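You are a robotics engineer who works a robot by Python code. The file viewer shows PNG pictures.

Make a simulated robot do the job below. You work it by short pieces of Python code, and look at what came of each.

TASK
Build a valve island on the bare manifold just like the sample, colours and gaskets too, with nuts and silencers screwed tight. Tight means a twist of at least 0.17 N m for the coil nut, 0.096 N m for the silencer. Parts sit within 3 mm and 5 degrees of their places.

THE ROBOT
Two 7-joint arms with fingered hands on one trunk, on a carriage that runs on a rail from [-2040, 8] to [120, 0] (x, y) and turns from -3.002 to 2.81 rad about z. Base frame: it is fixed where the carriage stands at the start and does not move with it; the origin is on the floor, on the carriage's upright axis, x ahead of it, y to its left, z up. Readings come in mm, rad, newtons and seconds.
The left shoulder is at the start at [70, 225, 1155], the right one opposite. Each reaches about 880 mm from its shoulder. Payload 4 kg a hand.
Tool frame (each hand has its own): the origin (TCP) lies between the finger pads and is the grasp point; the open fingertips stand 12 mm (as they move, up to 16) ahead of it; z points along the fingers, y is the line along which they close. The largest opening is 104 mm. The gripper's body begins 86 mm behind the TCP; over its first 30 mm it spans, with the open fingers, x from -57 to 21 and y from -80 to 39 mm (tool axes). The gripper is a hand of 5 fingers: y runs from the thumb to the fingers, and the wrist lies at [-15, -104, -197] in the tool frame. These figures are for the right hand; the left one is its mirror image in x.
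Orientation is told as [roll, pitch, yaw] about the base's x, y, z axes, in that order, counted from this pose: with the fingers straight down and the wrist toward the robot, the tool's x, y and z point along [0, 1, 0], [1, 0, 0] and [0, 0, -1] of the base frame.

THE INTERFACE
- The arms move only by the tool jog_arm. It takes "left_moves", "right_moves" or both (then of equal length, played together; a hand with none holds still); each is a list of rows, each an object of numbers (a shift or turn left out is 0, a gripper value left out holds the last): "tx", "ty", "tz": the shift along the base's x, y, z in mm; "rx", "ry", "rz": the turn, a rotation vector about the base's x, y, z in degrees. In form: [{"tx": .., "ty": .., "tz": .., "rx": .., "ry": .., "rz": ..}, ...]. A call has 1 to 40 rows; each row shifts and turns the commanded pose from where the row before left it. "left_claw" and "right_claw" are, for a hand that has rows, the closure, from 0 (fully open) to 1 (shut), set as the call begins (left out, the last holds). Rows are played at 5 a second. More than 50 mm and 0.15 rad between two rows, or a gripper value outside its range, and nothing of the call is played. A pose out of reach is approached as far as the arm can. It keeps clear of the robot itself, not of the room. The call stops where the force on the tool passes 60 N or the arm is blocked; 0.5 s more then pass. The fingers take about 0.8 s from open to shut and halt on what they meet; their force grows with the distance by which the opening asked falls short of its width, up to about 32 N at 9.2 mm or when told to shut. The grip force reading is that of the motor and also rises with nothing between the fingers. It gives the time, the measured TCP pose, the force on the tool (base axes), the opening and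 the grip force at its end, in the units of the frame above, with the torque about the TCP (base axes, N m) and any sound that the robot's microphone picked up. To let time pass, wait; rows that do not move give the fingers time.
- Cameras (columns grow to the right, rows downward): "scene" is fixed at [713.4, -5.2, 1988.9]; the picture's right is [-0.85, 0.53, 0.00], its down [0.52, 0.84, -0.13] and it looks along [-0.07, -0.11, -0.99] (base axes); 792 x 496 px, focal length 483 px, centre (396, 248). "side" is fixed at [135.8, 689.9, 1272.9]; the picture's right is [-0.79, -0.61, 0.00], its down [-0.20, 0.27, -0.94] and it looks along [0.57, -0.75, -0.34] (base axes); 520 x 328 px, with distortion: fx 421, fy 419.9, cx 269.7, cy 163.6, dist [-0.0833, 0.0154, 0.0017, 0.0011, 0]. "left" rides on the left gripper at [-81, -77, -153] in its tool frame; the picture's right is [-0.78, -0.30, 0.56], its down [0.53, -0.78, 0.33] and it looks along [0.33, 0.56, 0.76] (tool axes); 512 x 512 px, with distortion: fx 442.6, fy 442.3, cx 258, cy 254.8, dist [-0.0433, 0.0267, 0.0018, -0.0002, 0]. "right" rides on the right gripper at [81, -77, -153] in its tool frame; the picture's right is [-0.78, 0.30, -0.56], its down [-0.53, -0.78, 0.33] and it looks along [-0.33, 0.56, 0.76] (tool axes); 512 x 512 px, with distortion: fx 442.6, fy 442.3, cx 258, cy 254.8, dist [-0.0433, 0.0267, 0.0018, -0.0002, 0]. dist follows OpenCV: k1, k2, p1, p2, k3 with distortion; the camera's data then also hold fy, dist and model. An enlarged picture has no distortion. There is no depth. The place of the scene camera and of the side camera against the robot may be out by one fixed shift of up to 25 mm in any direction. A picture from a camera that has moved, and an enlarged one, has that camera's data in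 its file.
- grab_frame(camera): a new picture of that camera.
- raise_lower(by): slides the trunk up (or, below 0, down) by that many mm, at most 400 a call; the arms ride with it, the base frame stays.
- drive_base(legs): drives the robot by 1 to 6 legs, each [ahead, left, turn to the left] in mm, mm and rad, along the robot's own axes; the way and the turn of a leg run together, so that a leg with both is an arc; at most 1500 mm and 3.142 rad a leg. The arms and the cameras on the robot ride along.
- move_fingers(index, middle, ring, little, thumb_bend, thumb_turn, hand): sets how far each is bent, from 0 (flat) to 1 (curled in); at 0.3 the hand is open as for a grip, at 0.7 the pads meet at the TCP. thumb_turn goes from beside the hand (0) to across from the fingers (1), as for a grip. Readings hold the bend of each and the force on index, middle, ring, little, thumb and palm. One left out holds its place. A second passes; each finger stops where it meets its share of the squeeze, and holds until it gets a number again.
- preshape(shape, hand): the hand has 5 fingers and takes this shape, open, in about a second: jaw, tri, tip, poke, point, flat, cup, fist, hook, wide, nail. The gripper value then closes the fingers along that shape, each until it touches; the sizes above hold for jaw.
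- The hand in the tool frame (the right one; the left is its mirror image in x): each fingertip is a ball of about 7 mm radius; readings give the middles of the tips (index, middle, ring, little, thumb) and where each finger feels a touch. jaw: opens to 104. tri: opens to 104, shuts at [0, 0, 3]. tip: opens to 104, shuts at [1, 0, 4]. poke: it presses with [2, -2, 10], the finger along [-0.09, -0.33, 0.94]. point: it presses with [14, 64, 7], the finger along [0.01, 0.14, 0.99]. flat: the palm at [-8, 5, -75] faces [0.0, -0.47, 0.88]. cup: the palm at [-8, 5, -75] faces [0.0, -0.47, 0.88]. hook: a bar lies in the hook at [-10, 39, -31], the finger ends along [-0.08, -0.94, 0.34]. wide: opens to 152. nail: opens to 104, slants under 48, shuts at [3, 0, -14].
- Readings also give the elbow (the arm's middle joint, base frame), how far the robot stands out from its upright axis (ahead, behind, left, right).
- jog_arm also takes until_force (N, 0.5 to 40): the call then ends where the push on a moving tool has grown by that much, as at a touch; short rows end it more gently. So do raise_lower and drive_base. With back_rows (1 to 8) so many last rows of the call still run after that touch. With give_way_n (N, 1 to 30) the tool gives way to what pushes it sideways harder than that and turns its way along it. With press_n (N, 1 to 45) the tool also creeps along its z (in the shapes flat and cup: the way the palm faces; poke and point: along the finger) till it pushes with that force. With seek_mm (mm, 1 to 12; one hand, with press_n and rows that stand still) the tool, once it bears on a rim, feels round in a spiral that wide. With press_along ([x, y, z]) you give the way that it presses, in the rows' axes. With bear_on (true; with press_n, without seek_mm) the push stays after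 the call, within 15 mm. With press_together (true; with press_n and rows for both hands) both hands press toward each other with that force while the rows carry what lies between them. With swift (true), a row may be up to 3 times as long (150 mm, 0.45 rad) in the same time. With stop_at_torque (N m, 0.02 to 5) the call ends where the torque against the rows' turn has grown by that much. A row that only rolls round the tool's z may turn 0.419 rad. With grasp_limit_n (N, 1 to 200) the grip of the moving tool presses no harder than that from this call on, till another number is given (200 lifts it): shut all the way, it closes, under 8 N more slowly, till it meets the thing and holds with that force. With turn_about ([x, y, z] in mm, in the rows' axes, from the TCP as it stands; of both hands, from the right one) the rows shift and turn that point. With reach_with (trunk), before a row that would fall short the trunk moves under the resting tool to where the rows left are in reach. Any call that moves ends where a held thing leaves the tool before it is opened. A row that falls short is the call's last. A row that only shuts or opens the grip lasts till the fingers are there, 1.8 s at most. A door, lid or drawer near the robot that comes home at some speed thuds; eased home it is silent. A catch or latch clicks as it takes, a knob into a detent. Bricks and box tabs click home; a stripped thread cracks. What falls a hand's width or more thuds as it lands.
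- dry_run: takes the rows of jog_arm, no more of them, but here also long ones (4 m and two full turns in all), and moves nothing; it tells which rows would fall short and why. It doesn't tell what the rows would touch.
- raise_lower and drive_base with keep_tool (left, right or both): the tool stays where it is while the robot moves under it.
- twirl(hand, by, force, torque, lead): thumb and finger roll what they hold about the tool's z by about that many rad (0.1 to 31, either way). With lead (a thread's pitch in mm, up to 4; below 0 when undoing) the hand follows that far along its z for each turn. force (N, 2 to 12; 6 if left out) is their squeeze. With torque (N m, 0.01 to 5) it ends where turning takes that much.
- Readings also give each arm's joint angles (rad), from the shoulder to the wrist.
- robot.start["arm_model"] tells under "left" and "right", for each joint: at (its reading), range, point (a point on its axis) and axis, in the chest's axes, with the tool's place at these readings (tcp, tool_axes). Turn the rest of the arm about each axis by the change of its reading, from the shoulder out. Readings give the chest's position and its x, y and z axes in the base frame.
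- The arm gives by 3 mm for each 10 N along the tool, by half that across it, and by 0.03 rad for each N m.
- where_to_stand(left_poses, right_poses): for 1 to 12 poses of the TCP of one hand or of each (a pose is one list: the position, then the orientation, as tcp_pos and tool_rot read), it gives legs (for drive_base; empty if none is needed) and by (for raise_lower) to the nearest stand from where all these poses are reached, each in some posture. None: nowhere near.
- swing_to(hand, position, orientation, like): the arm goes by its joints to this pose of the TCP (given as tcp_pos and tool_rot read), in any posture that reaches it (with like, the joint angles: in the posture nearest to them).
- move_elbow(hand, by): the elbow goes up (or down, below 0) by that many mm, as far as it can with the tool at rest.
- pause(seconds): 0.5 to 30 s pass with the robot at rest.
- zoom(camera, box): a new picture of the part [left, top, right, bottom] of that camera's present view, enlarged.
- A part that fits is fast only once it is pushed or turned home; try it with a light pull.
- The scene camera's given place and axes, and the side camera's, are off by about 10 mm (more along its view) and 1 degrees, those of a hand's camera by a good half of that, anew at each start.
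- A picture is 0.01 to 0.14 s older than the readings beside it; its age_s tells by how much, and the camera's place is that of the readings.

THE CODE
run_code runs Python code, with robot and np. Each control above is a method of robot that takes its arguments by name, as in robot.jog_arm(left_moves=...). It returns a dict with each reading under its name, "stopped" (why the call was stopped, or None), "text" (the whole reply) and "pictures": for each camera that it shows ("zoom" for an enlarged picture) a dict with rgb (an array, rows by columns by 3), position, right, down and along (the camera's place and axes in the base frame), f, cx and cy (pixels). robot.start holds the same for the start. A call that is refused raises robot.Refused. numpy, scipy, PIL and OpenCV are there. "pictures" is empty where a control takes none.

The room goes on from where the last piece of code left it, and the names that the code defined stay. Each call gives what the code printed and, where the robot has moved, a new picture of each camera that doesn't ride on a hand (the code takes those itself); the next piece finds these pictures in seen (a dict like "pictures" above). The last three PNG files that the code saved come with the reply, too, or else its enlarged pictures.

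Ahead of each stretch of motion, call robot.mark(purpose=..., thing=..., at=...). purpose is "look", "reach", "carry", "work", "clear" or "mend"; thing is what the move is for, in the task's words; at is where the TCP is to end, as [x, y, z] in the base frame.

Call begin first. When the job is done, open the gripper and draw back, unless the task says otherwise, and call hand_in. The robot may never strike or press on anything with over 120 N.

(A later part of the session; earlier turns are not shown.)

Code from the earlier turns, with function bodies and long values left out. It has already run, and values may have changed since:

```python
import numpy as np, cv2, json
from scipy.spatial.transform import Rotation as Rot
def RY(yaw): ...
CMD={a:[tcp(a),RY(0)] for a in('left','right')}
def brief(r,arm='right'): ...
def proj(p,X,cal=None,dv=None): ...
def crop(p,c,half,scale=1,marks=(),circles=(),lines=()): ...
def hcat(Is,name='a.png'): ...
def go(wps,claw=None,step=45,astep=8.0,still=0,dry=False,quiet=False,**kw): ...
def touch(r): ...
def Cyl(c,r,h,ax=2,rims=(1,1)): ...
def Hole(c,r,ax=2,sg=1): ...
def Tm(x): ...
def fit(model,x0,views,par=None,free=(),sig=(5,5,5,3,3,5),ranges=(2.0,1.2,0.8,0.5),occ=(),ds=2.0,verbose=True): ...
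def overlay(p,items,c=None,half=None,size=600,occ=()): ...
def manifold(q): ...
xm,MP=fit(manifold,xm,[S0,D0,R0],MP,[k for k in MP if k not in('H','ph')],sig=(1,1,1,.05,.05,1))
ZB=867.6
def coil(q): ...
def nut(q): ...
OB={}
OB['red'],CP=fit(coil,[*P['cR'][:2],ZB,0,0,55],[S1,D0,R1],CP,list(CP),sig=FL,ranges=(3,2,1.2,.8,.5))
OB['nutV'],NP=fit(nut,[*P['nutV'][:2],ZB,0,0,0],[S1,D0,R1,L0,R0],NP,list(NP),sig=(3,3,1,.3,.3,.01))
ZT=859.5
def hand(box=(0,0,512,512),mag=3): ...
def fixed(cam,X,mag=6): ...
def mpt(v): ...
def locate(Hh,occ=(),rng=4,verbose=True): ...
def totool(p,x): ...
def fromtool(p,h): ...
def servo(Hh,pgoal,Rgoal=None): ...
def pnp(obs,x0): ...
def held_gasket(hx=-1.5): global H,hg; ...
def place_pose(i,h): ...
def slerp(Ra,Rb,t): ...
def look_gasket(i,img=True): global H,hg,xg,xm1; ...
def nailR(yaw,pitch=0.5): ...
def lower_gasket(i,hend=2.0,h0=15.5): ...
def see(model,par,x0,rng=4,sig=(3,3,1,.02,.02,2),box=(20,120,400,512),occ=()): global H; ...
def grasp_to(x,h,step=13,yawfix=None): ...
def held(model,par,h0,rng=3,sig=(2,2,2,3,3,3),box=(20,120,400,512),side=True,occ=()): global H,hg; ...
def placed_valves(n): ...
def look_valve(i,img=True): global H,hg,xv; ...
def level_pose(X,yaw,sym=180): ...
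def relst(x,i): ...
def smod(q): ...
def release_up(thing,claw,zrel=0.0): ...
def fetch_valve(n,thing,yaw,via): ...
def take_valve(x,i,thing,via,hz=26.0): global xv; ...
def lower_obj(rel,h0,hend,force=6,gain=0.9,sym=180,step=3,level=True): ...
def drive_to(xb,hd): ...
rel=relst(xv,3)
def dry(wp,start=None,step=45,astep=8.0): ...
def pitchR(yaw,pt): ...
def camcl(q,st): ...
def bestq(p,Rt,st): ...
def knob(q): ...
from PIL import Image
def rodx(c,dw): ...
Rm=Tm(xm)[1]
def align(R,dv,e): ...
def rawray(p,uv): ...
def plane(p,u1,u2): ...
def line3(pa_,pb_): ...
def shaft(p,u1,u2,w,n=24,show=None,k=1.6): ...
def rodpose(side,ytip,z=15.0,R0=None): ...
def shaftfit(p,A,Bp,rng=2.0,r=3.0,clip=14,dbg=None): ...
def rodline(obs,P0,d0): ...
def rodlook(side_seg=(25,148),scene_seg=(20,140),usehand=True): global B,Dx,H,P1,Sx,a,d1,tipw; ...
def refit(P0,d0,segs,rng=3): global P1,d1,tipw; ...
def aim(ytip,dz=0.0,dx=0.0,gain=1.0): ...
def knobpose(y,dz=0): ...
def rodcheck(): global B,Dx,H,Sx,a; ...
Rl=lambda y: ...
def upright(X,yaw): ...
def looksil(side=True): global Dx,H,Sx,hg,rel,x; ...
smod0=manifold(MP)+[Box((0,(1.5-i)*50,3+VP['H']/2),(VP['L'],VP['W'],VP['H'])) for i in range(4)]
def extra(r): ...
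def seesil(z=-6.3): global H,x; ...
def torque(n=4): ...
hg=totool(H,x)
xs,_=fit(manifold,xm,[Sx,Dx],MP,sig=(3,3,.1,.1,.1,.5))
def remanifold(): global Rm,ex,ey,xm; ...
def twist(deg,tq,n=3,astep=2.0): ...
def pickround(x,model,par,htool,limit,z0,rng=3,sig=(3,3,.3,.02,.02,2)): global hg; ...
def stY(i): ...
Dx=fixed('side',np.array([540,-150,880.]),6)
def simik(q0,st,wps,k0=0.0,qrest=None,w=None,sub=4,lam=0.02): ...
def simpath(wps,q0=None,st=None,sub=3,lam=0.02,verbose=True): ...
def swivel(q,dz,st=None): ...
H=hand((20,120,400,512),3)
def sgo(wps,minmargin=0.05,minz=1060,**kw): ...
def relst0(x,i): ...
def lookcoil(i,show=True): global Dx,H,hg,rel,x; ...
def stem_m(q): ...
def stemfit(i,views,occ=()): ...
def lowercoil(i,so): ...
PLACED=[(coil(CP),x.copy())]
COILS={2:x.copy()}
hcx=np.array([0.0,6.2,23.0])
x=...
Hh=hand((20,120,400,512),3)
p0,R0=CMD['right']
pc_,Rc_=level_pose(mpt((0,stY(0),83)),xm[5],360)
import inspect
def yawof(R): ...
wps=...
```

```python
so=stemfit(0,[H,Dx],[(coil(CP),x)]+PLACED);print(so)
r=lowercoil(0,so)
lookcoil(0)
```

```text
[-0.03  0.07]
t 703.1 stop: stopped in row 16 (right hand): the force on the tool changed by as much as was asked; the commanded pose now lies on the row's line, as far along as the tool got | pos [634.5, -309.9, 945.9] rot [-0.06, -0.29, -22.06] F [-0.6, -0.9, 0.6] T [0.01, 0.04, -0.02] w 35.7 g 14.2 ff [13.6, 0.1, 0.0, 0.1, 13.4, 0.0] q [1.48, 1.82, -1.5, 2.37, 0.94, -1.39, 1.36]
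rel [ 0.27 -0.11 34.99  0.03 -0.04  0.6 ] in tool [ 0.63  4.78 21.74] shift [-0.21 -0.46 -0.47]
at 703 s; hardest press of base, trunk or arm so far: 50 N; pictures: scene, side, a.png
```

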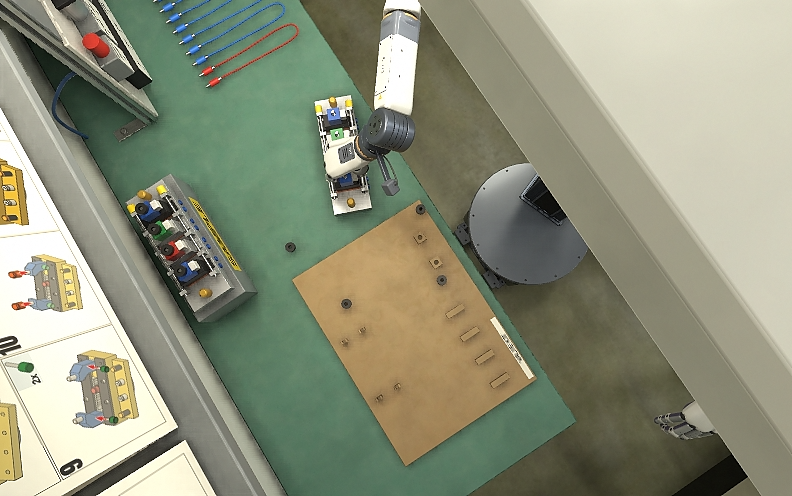

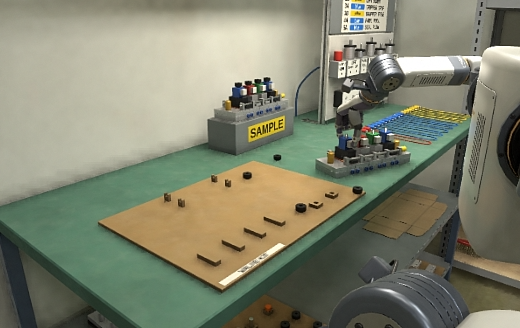

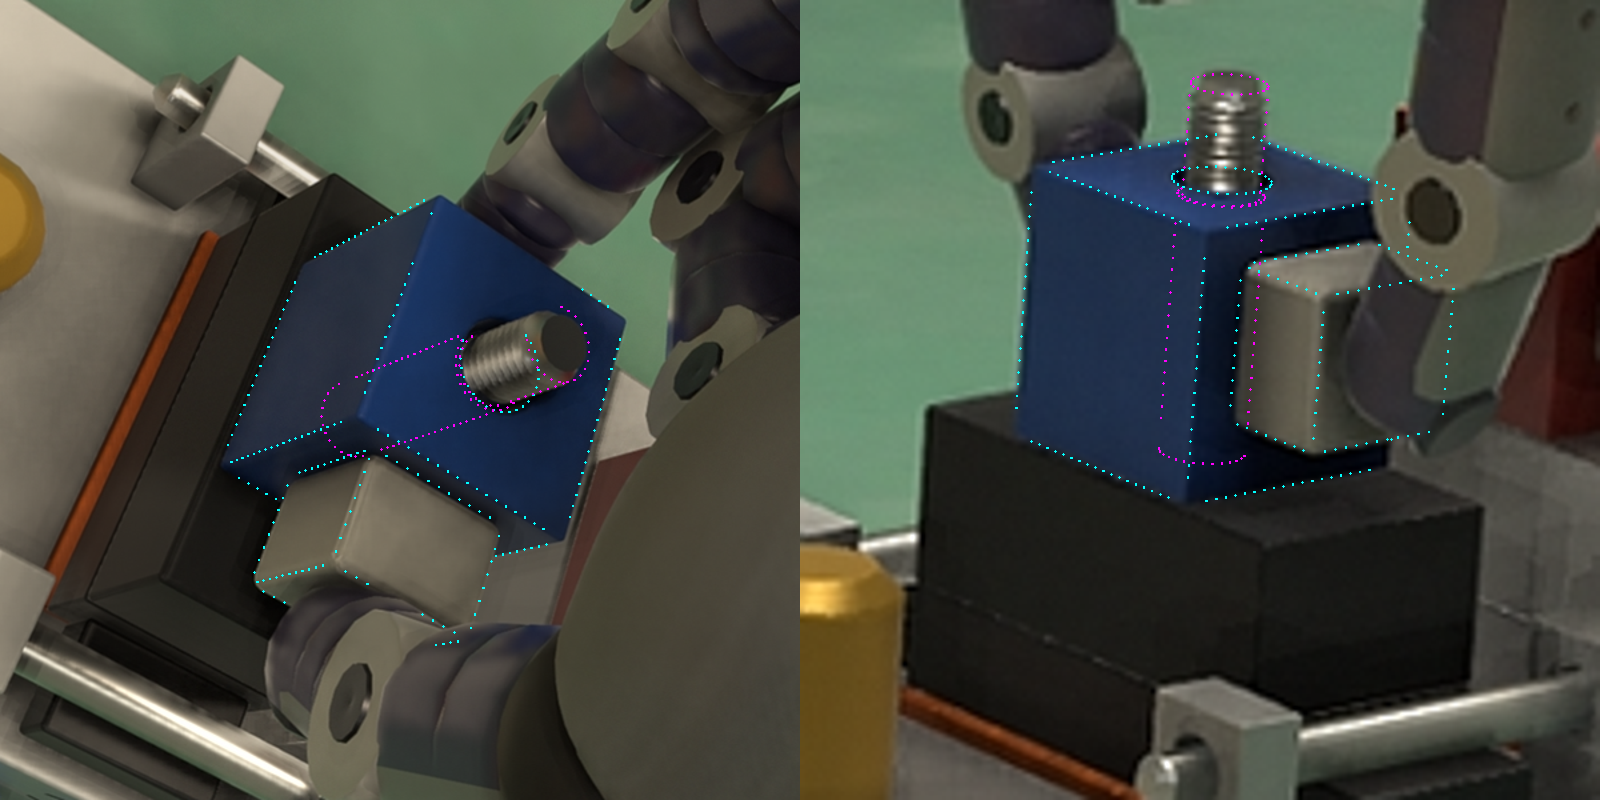

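```python
print(COILS if 'COILS' in globals() else None, len(PLACED))
xb1=x.copy()
ims=[]
for k in ['nutM','nutE','nutV','nutG']:
    D=fixed('side',OB[k][:3]+[0,0,6],6)
    ims.append(overlay(D,[],c=proj(D,OB[k][:3]+[0,0,6])[0],half=70,size=440))
hcat(ims,'a.png')
print(NP);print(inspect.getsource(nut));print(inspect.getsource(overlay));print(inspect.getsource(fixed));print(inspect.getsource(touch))
```

```text
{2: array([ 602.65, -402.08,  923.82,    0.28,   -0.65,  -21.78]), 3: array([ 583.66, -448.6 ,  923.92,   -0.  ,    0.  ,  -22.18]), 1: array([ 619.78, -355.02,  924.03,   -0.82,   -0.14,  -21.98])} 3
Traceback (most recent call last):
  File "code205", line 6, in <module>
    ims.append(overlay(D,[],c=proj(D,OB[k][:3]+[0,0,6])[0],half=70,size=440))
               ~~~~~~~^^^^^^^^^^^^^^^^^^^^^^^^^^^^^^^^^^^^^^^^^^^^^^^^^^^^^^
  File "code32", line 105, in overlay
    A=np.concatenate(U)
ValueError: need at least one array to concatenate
at 703 s; hardest press of base, trunk or arm so far: 50 N; pictures: 2343_zoom.png
```

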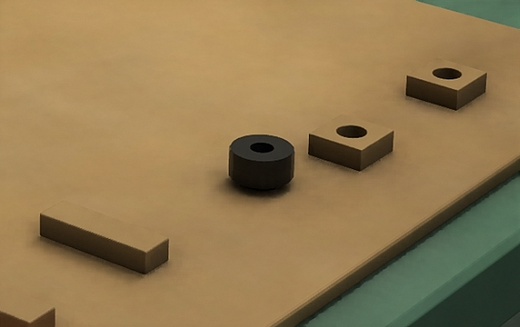

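```python
print(NP);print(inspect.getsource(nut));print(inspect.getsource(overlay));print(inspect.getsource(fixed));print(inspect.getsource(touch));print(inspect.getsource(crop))
ims=[]
for k in ['nutM','nutE','nutV','nutG']:
    D=fixed('side',OB[k][:3]+[0,0,6],6)
    ims.append(overlay(D,[(nut(NP),OB[k])],c=proj(D,OB[k][:3]+[0,0,6])[0],half=50,size=440))
hcat(ims,'a.png')
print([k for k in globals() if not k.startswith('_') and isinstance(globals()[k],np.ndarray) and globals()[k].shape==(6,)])
```

```text
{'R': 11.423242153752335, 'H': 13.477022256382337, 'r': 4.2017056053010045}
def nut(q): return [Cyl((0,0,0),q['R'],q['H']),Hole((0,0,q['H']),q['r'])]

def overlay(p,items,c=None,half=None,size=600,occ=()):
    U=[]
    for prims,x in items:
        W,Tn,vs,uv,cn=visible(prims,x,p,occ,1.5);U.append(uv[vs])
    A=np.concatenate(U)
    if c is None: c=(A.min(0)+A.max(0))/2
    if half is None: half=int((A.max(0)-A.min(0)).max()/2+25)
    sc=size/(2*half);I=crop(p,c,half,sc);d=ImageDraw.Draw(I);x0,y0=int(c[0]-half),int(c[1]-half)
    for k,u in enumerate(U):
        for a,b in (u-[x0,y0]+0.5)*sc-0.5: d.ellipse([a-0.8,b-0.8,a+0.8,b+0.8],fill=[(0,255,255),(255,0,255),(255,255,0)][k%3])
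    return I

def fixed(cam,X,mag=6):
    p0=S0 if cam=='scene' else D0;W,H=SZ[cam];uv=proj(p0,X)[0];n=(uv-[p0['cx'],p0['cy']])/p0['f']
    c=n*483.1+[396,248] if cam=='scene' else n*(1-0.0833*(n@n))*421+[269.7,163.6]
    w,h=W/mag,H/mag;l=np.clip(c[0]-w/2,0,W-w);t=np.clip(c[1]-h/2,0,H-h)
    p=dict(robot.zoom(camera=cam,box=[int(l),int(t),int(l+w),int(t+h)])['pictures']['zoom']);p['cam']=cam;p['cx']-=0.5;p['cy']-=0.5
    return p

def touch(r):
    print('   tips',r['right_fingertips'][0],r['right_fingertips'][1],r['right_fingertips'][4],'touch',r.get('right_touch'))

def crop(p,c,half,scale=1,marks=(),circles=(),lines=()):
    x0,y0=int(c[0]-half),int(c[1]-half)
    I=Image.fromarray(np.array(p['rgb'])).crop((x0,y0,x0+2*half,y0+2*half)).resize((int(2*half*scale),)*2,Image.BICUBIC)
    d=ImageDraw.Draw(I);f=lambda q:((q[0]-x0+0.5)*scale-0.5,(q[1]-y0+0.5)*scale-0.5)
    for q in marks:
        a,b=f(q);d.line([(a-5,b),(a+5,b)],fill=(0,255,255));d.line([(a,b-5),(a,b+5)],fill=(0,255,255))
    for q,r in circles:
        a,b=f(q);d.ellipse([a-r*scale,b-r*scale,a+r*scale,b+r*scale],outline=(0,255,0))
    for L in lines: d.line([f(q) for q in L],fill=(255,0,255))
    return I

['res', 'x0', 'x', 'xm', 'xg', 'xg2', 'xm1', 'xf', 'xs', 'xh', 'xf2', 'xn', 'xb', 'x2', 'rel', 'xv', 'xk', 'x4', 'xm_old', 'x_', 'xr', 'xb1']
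at 703 s; hardest press of base, trunk or arm so far: 50 N; pictures: a.png
```

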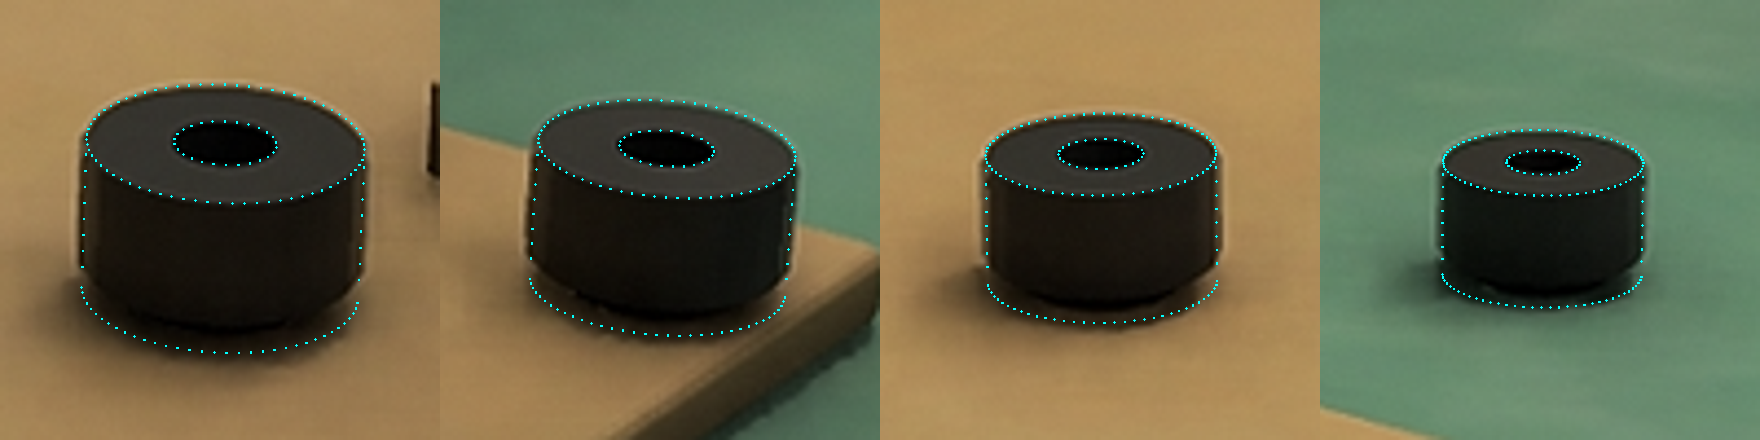

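```python
D=fixed('side',np.array([1090,-420,1010.]),6)
print(xs)
z=robot.zoom(camera='side',box=[215,70,301,124])['pictures']['zoom']
Image.fromarray(np.array(z['rgb'])).resize((1560,984),Image.BICUBIC).save('a.png')
```

```text
[ 610.72 -379.75  888.9     0.07    0.28  -21.99]
at 703 s; hardest press of base, trunk or arm so far: 50 N; pictures: a.png
```

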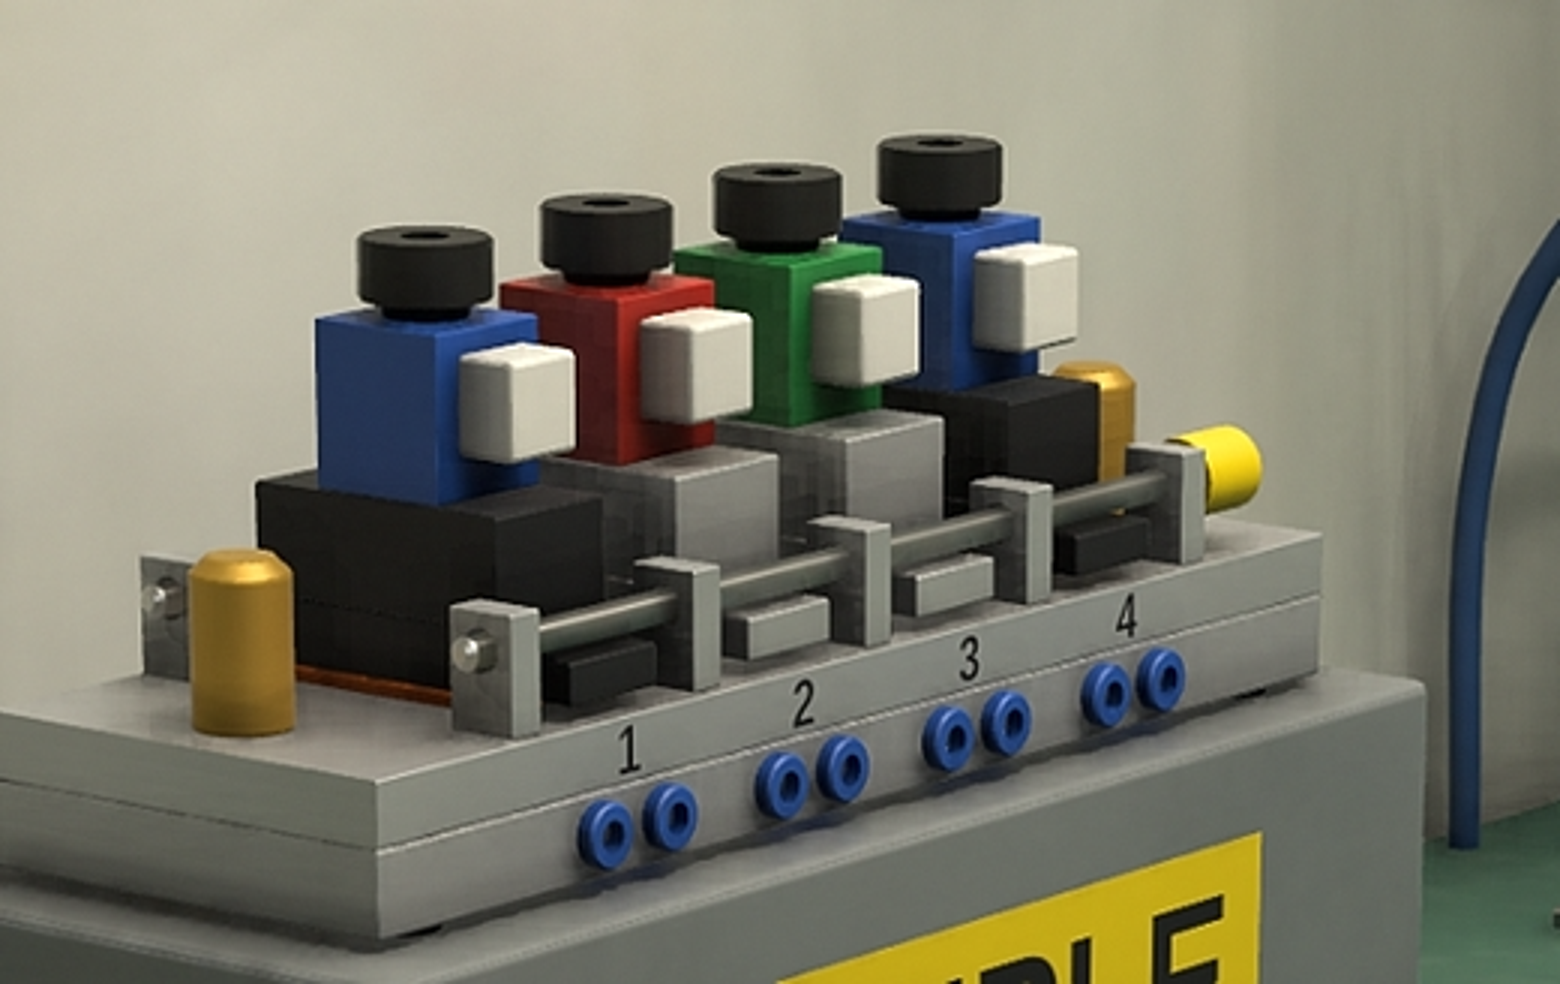

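```python
def nut2(q): return [Cyl((0,0,0),q['Rc'],q['h0'],rims=(1,0)),Cyl((0,0,q['h0']),q['R'],q['H']-q['h0']),Hole((0,0,q['H']),q['r'])]
N2=dict(R=11.6,H=13.6,r=4.2,Rc=8.0,h0=3.0)
ims=[]
for k in ['nutM','nutE','nutV','nutG']:
    D=fixed('side',OB[k][:3]+[0,0,6],6);S=fixed('scene',OB[k][:3]+[0,0,6],6)
    x0=OB[k].copy();x0[3:]=0
    xx,pp=fit(nut2,x0,[D,S],N2,free=('R','H','h0','Rc','r'),sig=(2,2,.2,.02,.02,.02));print(k)
    ims.append(overlay(D,[(nut2(pp),xx)],c=proj(D,OB[k][:3]+[0,0,6])[0],half=50,size=440))
hcat(ims,'a.png')
p0,R0=CMD['right']
hn=np.array([0.3,-0.7,13.5])
def hover(k,yaw,h=30): return OB[k][:3]+[0,0,h]-RY(yaw)@hn,RY(yaw)
pn,Rn_=hover('nutG',55)
wps=[(p0+[0,0,45],R0),(np.array([690,-295,1000.]),RY(5)),(np.array([800,-265,945.]),RY(45)),(pn,Rn_)]
m,q1,E=simpath(wps)
ps=mpt((0,stY(3),83+13.5))
wp2=[(pn-[0,0,30],Rn_),(pn+[0,0,20],Rn_),(np.array([740,-350,1005.]),RY(50)),(ps+[10,0,12],RY(45)),(ps,RY(45)),(ps-[0,0,18],RY(45)),(ps-[0,0,18],RY(-15))]
m,q2,E=simpath(wp2,q1)
```

```text
fit [576.06   0.35 867.8    0.     0.    -0.  ] sd [0.07 0.08 0.43 0.02 0.02 0.02] n [122, 99] inl 0.90 {'R': 11.47, 'H': 13.24, 'h0': 2.43, 'Rc': 9.16, 'r': 4.32}
nutM
fit [ 525.69 -167.54  867.61    0.      0.     -0.  ] sd [0.07 0.08 0.19 0.02 0.02 0.02] n [120, 110] inl 0.85 {'R': 11.51, 'H': 13.48, 'h0': 1.72, 'Rc': 8.34, 'r': 4.29}
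nutE
fit [792.9  -73.42 867.45   0.     0.     0.  ] sd [0.07 0.07 0.2  0.02 0.02 0.02] n [122, 100] inl 0.90 {'R': 11.51, 'H': 13.53, 'h0': 1.65, 'Rc': 8.18, 'r': 4.3}
nutV
fit [ 835.14 -259.44  859.49    0.      0.     -0.  ] sd [0.07 0.08 0.19 0.02 0.02 0.02] n [128, 110] inl 0.95 {'R': 11.5, 'H': 13.62, 'h0': 2.75, 'Rc': 8.16, 'r': 4.27}
nutG
margin 0.15 (j4 row 1/12) end [ 1.41  1.28 -1.48  1.29  1.97 -0.98 -0.74] elbow end [ 483. -447. 1126.] z min 1125 max 1148 cam 104.0 err 0.0
margin 0.27 (j2 row 19/21) end [ 1.36  2.28 -1.41  2.22  1.28 -0.95  0.7 ] elbow end [ 167. -511. 1190.] z min 1118 max 1190 cam 109.0 err 0.0
at 703 s; hardest press of base, trunk or arm so far: 50 N; pictures: a.png
```

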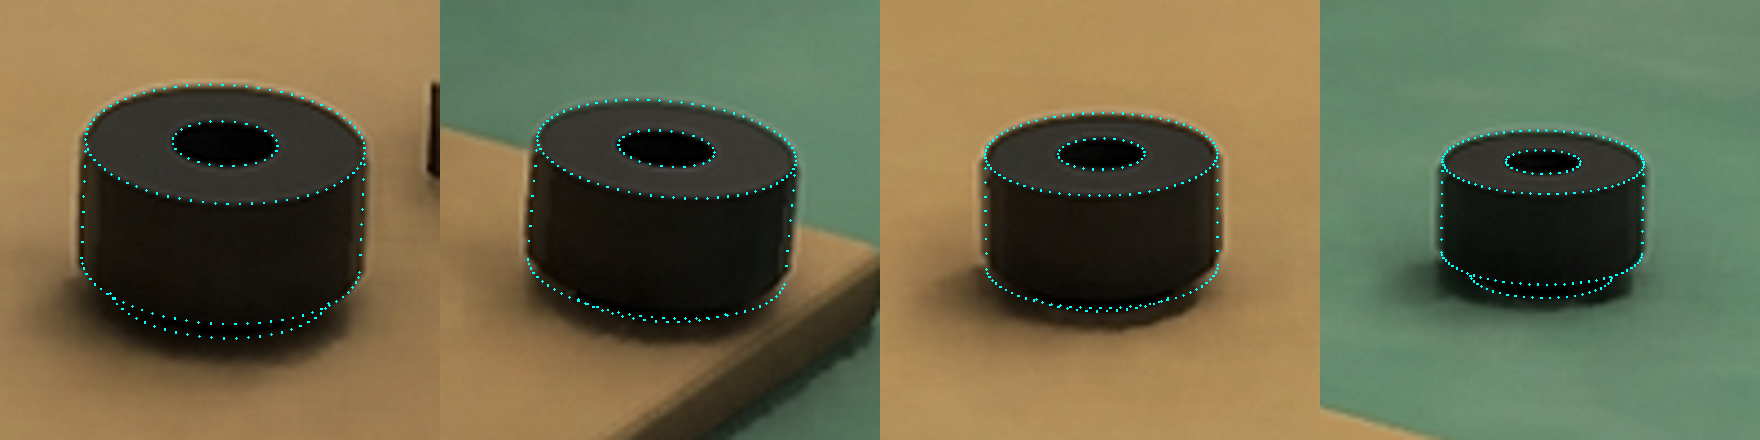

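```python
N2=dict(R=11.5,H=13.5,r=4.28,Rc=8.2,h0=2.8)
COILS[0]=xb1.copy();PLACED.append((coil(CP),xb1.copy()))
robot.mark(purpose="clear",thing="blue coil for station 1",at=list(map(float,p0+[0,0,45])))
r=go([],still=2,claw=0.50,grasp_limit_n=200,quiet=True)
r=go([(p0+[0,0,45],R0)],step=25,quiet=True)
robot.mark(purpose="reach",thing="coil nut for station 4",at=list(map(float,pn-[0,0,30])))
r=sgo(wps[1:],claw=0.62,astep=7.5)
x0=OB['nutG'].copy();x0[3:]=0
x=see(nut2,N2,x0,sig=(3,3,1,.02,.02,.02))
D=fixed('side',mpt((0,0,50)),3)
hcat([overlay(H,[(nut2(N2),x)],c=proj(H,x[:3]+[0,0,10])[0],half=400,size=800),overlay(D,PLACED,c=proj(D,mpt((0,0,40)))[0],half=150,size=900)],'a.png')
```

```text
margin 0.20 (j4 row 1/11) end [ 1.39  1.28 -1.46  1.29  1.96 -0.98 -0.74] elbow end [ 483. -448. 1125.] z min 1124 max 1149 cam 104.0 err 0.0
t 708.5 stop: None | pos [836.0, -258.4, 902.7] rot [0.29, -0.06, 54.66] F [0.4, 0.6, 0.1] T [0.04, 0.02, -0.01] w 39.0 g 0.1 ff [0.0, 0.1, 0.0, 0.1, 0.0, 0.1] q [1.4, 1.27, -1.47, 1.29, 1.96, -0.98, -0.74]
    ["right joints allow a turn about the tool's z of: [3.491, -1.222]", 'hardest press of base, trunk or arm so far: 50 N', 'stops so far: 1']
   elbow [482.1, -449.7, 1127.4] dq 0.01
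seen [ 834.49 -259.79  859.1     0.      0.     -0.  ] vs [-0.78 -0.08 -0.43  0.    0.   -0.  ] in tool [-0.97 -1.14 43.36]
at 709 s; hardest press of base, trunk or arm so far: 50 N; pictures: scene, side, a.png
```

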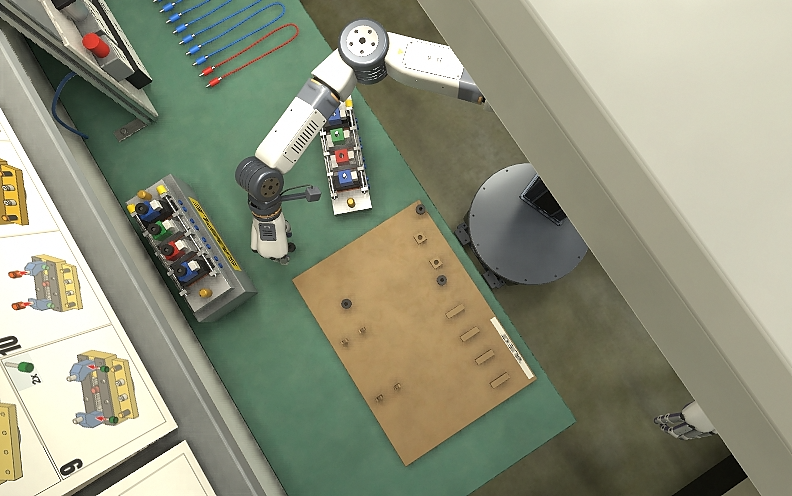

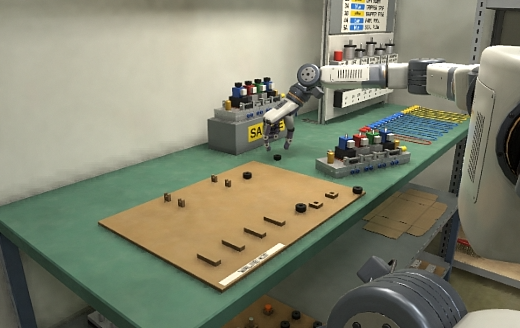

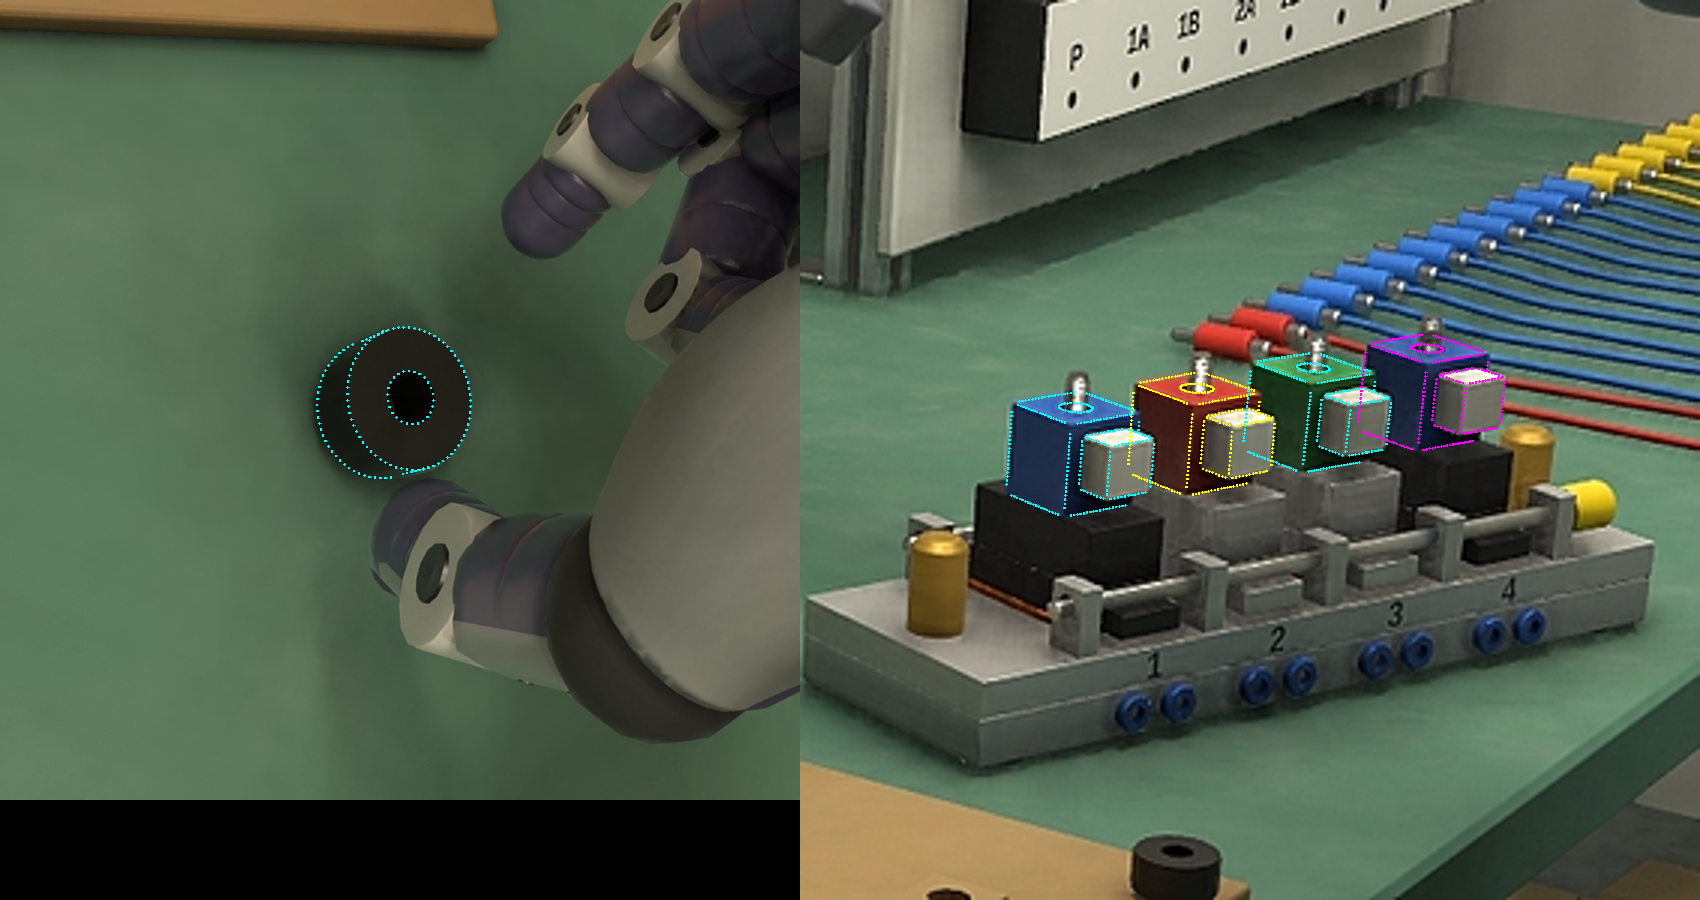

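```python
r=pickround(x,nut2,N2,hn,10,ZT,sig=(3,3,.3,.02,.02,.02))
x=held(nut2,N2,hg,sig=(2,2,1,3,3,.02))
hcat([overlay(H,[(nut2(N2),x)],c=proj(H,x[:3]+[0,0,10])[0],half=300,size=800)],'a.png')
```

```text
seen [ 836.11 -260.08  856.38    0.      0.     -0.  ] vs [ 1.62 -0.29 -2.72  0.    0.   -0.  ] in tool [ 0.22  0.3  15.14]
t 712.0 stop: None | pos [837.1, -261.1, 872.2] rot [0.0, 0.11, 54.6] F [-0.7, -0.6, -0.4] T [0.0, -0.03, 0.03] w 17.9 g 4.9 ff [4.6, 0.0, 0.0, 0.1, 4.4, 0.1] q [1.33, 1.26, -1.47, 1.26, 1.98, -0.92, -0.78]
    ["right joints allow a turn about the tool's z of: [3.491, -1.047]", 'hardest press of base, trunk or arm so far: 50 N', 'stops so far: 1']
   tips [-0.4, 16.3, 3.4] [-8.1, -3.0, -55.7] [0.3, -18.9, 3.6] touch [[1.0, 12.4, 4.7], None, None, None, [0.2, -13.2, 3.1]]
held [ 834.65 -260.13  857.89    0.01    0.81    0.01] in tool [ 1.39 -0.58 13.88]
at 712 s; hardest press of base, trunk or arm so far: 50 N; pictures: scene, side, a.png
```

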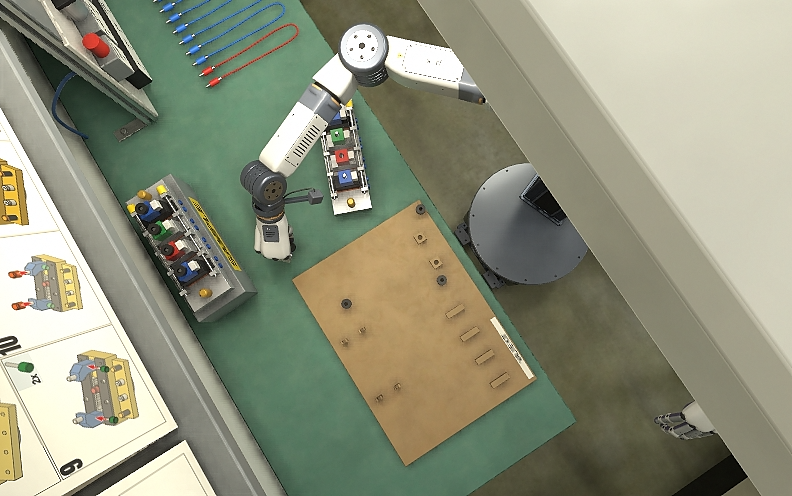

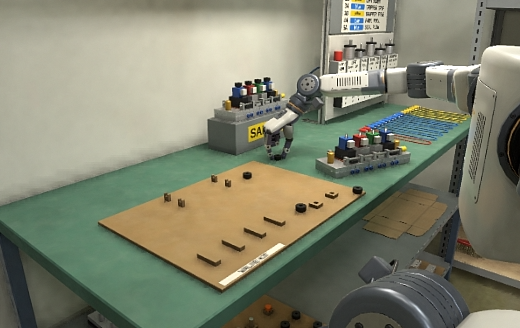

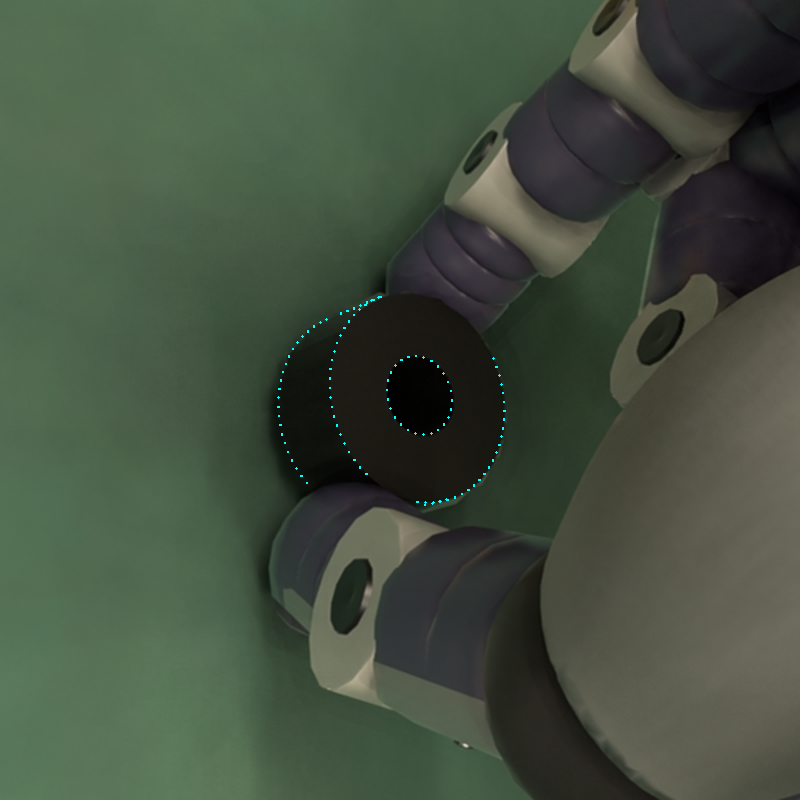

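```python
p0,R=CMD['right']
ps=mpt((0,stY(3),83+13.5))
robot.mark(purpose="carry",thing="coil nut for station 4",at=list(map(float,ps-[0,0,10])))
r=go([(p0,R),(p0+[0,0,6],R),(p0+[-3,-2,30],R)],step=15);touch(r)
x=held(nut2,N2,hg,sig=(2,2,1,3,3,.02))
Dx=fixed('side',x[:3],6)
hcat([overlay(H,[(nut2(N2),x)],c=proj(H,x[:3]+[0,0,10])[0],half=300,size=800),overlay(Dx,[(nut2(N2),x)],c=proj(Dx,x[:3]+[0,0,5])[0],half=70,size=800)],'a.png')
```

```text
t 713.3 stop: None | pos [836.0, -263.8, 901.4] rot [0.0, 0.11, 54.6] F [0.1, -0.7, -0.3] T [0.01, 0.02, -0.02] w 18.5 g 4.6 ff [4.5, 0.0, 0.1, 0.0, 4.6, 0.0] q [1.37, 1.28, -1.44, 1.29, 1.96, -0.98, -0.74]
    ["right joints allow a turn about the tool's z of: [3.491, -1.222]", 'hardest press of base, trunk or arm so far: 50 N', 'stops so far: 1']
   tips [-0.4, 16.3, 3.4] [-8.1, -3.0, -55.7] [0.3, -18.9, 3.6] touch [[1.3, 10.7, 4.2], None, None, None, [0.1, -13.2, 3.3]]
held [ 831.61 -262.2   887.71    0.28    0.64   -0.1 ] in tool [ 1.56 -0.96 13.6 ]
at 713 s; hardest press of base, trunk or arm so far: 50 N; pictures: scene, side, a.png
```

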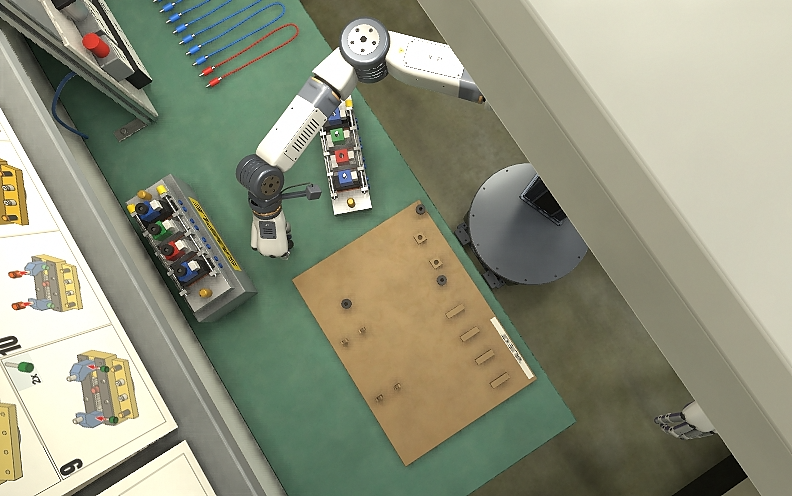

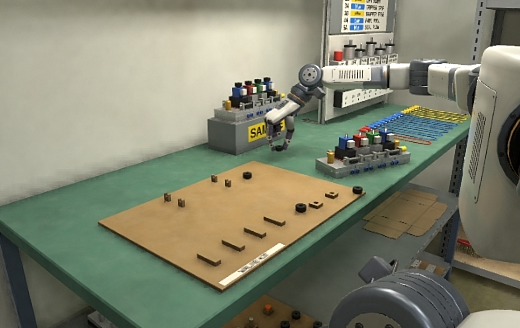

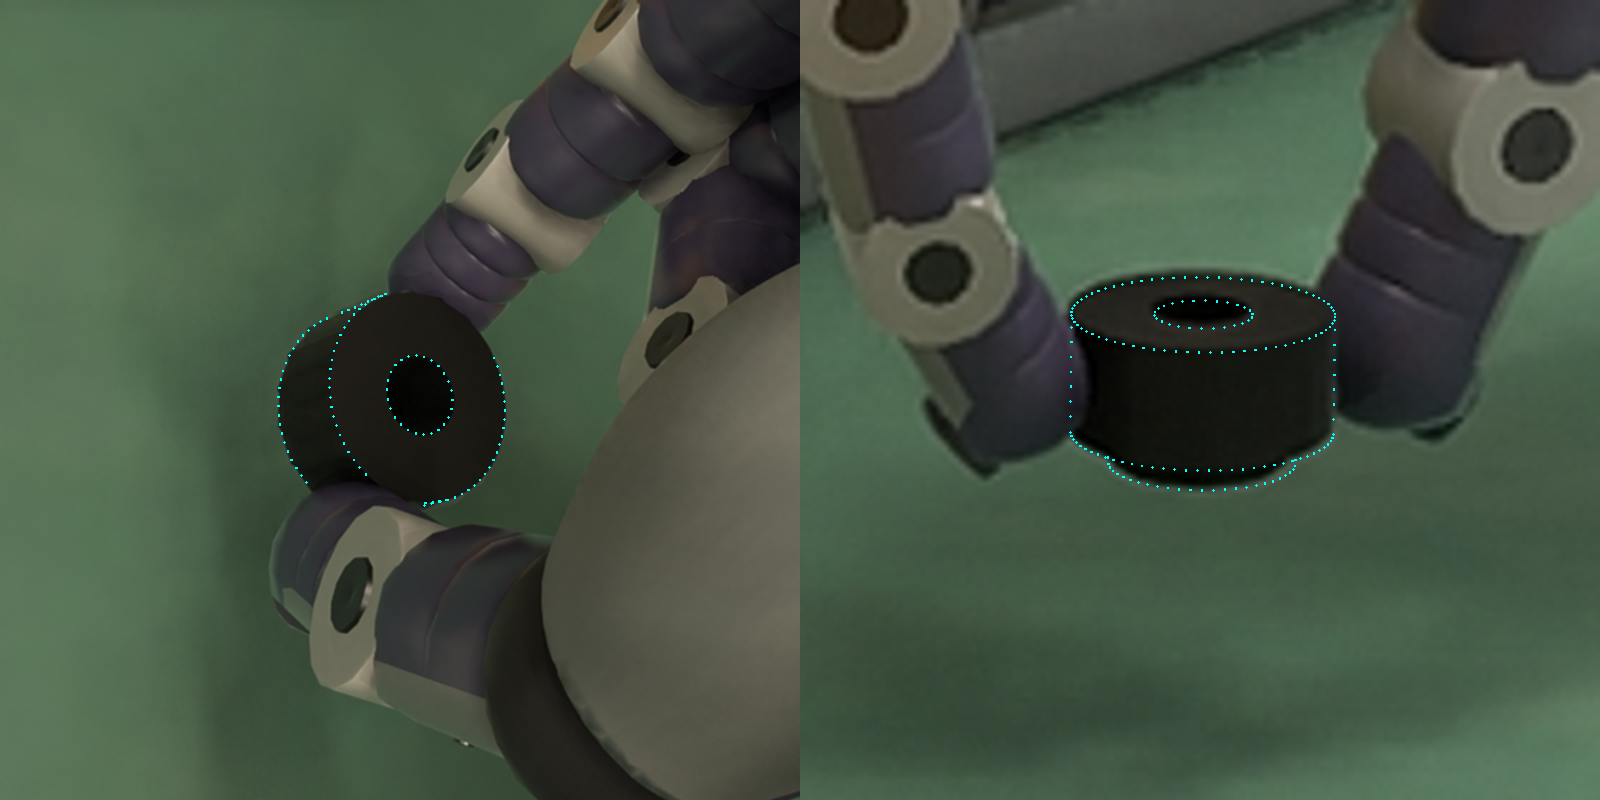

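```python
SO={3:np.array([0.65,0.37]),2:np.array([0.67,0.65]),1:np.array([-0.65,0.32]),0:np.array([0,0.07])}
def stemm(i): return [Cyl((SO[i][0],SO[i][1]+stY(i),63),4,12)]
NUTS={}
def occs(): return [(smod0[len(manifold(MP)):],xm)]+PLACED+[(nut2(N2),v) for v in NUTS.values()]
def looknut(i,show=True,x0=None,scene=False):
    global H,hg,x,rel,Dx
    H=hand((20,120,400,512),3);locate(H,occ=[(nut2(N2),fromtool(H,hg))]+occs(),verbose=False)
    x=fromtool(H,hg) if x0 is None else np.array(x0,float);Dx=fixed('side',x[:3],6)
    x,_=fit(nut2,x,[H,Dx],N2,sig=(1.5,1.5,1.5,3,3,.02),occ=[(nut2(N2),v) for k,v in NUTS.items() if k!=i],verbose=False);hg=totool(H,x);rel=relst0(x,i)
    ax=Rm.T@Tm(x)[1][:,2]
    print('nut rel',rel[:3],'stem',SO[i],'tilt',np.degrees(ax[:2]).round(1),'in tool',hg[0],'shift',H['dv'][:3])
    if show: hcat([overlay(H,[(nut2(N2),x),(stemm(i),xm),(coil(CP),COILS[i])],c=proj(H,x[:3]+[0,0,3])[0],half=300,size=800),overlay(Dx,[(nut2(N2),x),(stemm(i),xm),(coil(CP),COILS[i])],c=proj(Dx,x[:3]+[0,0,0])[0],half=70,size=800)],'a.png')
I=3
p0,R=CMD['right']
pc_,Rc_=upright(mpt((SO[I][0],stY(I)+SO[I][1],81)),45)
print(pc_,Rc_@[0,0,1])
wps=[(p0+[-20,-15,40],R),(np.array([740,-350,1005.]),RY(50)),(pc_+[35,15,20],Rc_),(pc_+[4,2,10],Rc_),(pc_,Rc_)]
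r=sgo(wps,step=35,astep=7)
looknut(I)
```

```text
[ 585.   -449.53  983.55] [ 0.01 -0.   -1.  ]
margin 0.40 (j2 row 11/11) end [ 1.57  2.16 -1.46  1.84  2.06 -1.2  -0.82] elbow end [ 201. -522. 1147.] z min 1130 max 1152 cam 95.0 err 0.0
t 716.6 stop: None | pos [584.9, -448.6, 984.3] rot [-0.29, -0.23, 44.4] F [0.4, -0.6, 0.5] T [-0.02, -0.01, -0.01] w 18.5 g 4.4 ff [4.5, 0.0, 0.1, 0.0, 4.7, 0.0] q [1.59, 2.16, -1.46, 1.84, 2.05, -1.22, -0.8]
    ["right joints allow a turn about the tool's z of: [4.189, -1.396]", 'hardest press of base, trunk or arm so far: 50 N', 'stops so far: 1']
   elbow [203.7, -524.1, 1142.7] dq 0.03
nut rel [-0.81  0.34 82.48] stem [0.65 0.37] tilt [0.6 0.4] in tool [ 1.92 -1.58 12.62] shift [0.01 1.71 0.47]
at 717 s; hardest press of base, trunk or arm so far: 50 N; pictures: scene, side, a.png
```

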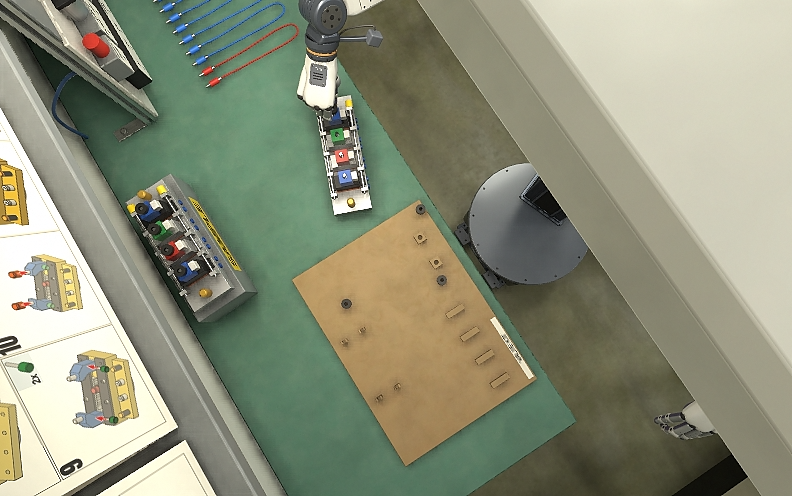

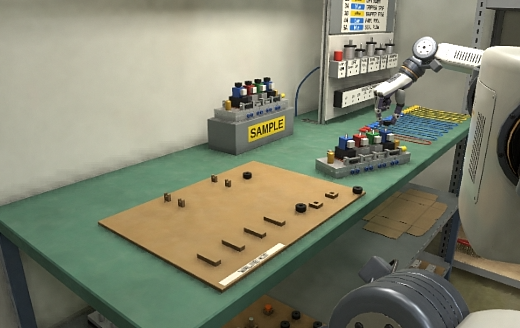

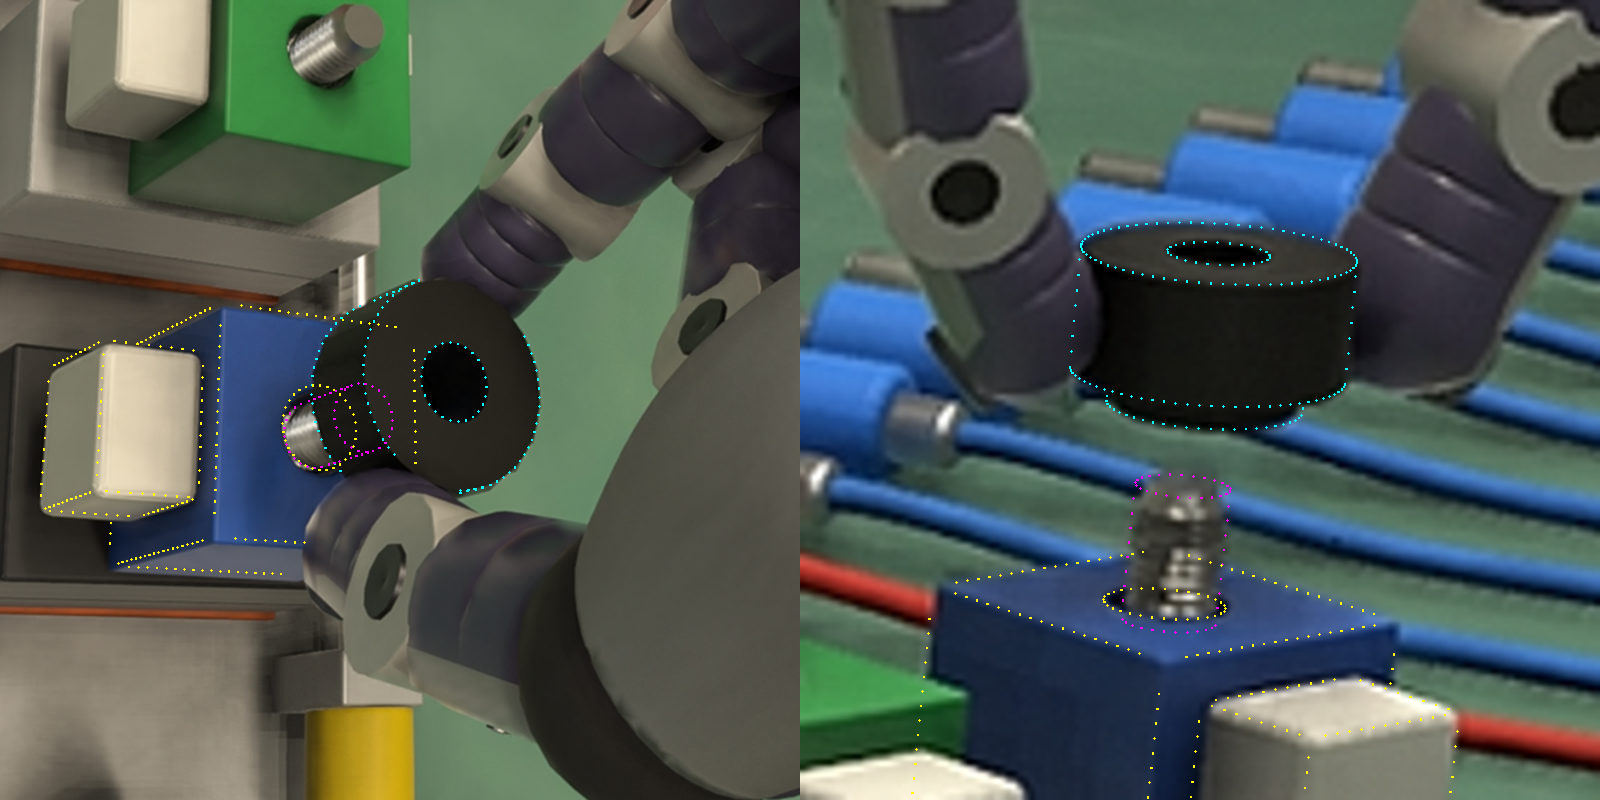

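```python
def lowernut(i,gain=1.0,f=2.0):
    p0,R=CMD['right'];c_=Rm@np.r_[(SO[i]-rel[:2])*gain,0]
    r=go([(p0+c_+[0,0,-(rel[2]-78.5)],R,2),(p0+c_+[0,0,-(rel[2]-66)],R,1)],until_force=f,quiet=True);brief(r);extra(r);return r
r=lowernut(I)
looknut(I)
```

```text
t 720.1 stop: stopped in row 15 (right hand): the force on the tool changed by as much as was asked; the commanded pose now lies on the row's line, as far along as the tool got | pos [585.4, -448.7, 972.0] rot [-0.29, -0.11, 44.4] F [0.0, -0.4, 0.8] T [-0.01, 0.01, 0.02] w 18.0 g 5.6 ff [5.4, 0.0, 0.0, 0.0, 6.2, 0.0] q [1.59, 2.16, -1.51, 1.84, 2.04, -1.18, -0.82]
    ["right joints allow a turn about the tool's z of: [3.316, -1.571]", 'hardest press of base, trunk or arm so far: 50 N', 'stops so far: 1', "stopped in row 15 (right hand): the force on the tool changed by as much as was asked; the commanded pose now lies on the row's line, as far along as the tool got"]
nut rel [ 0.44  0.89 69.06] stem [0.65 0.37] tilt [1.  0.8] in tool [ 2.48 -1.6  12.32] shift [0.55 0.81 0.5 ]
at 720 s; hardest press of base, trunk or arm so far: 50 N; pictures: scene, side, a.png
```

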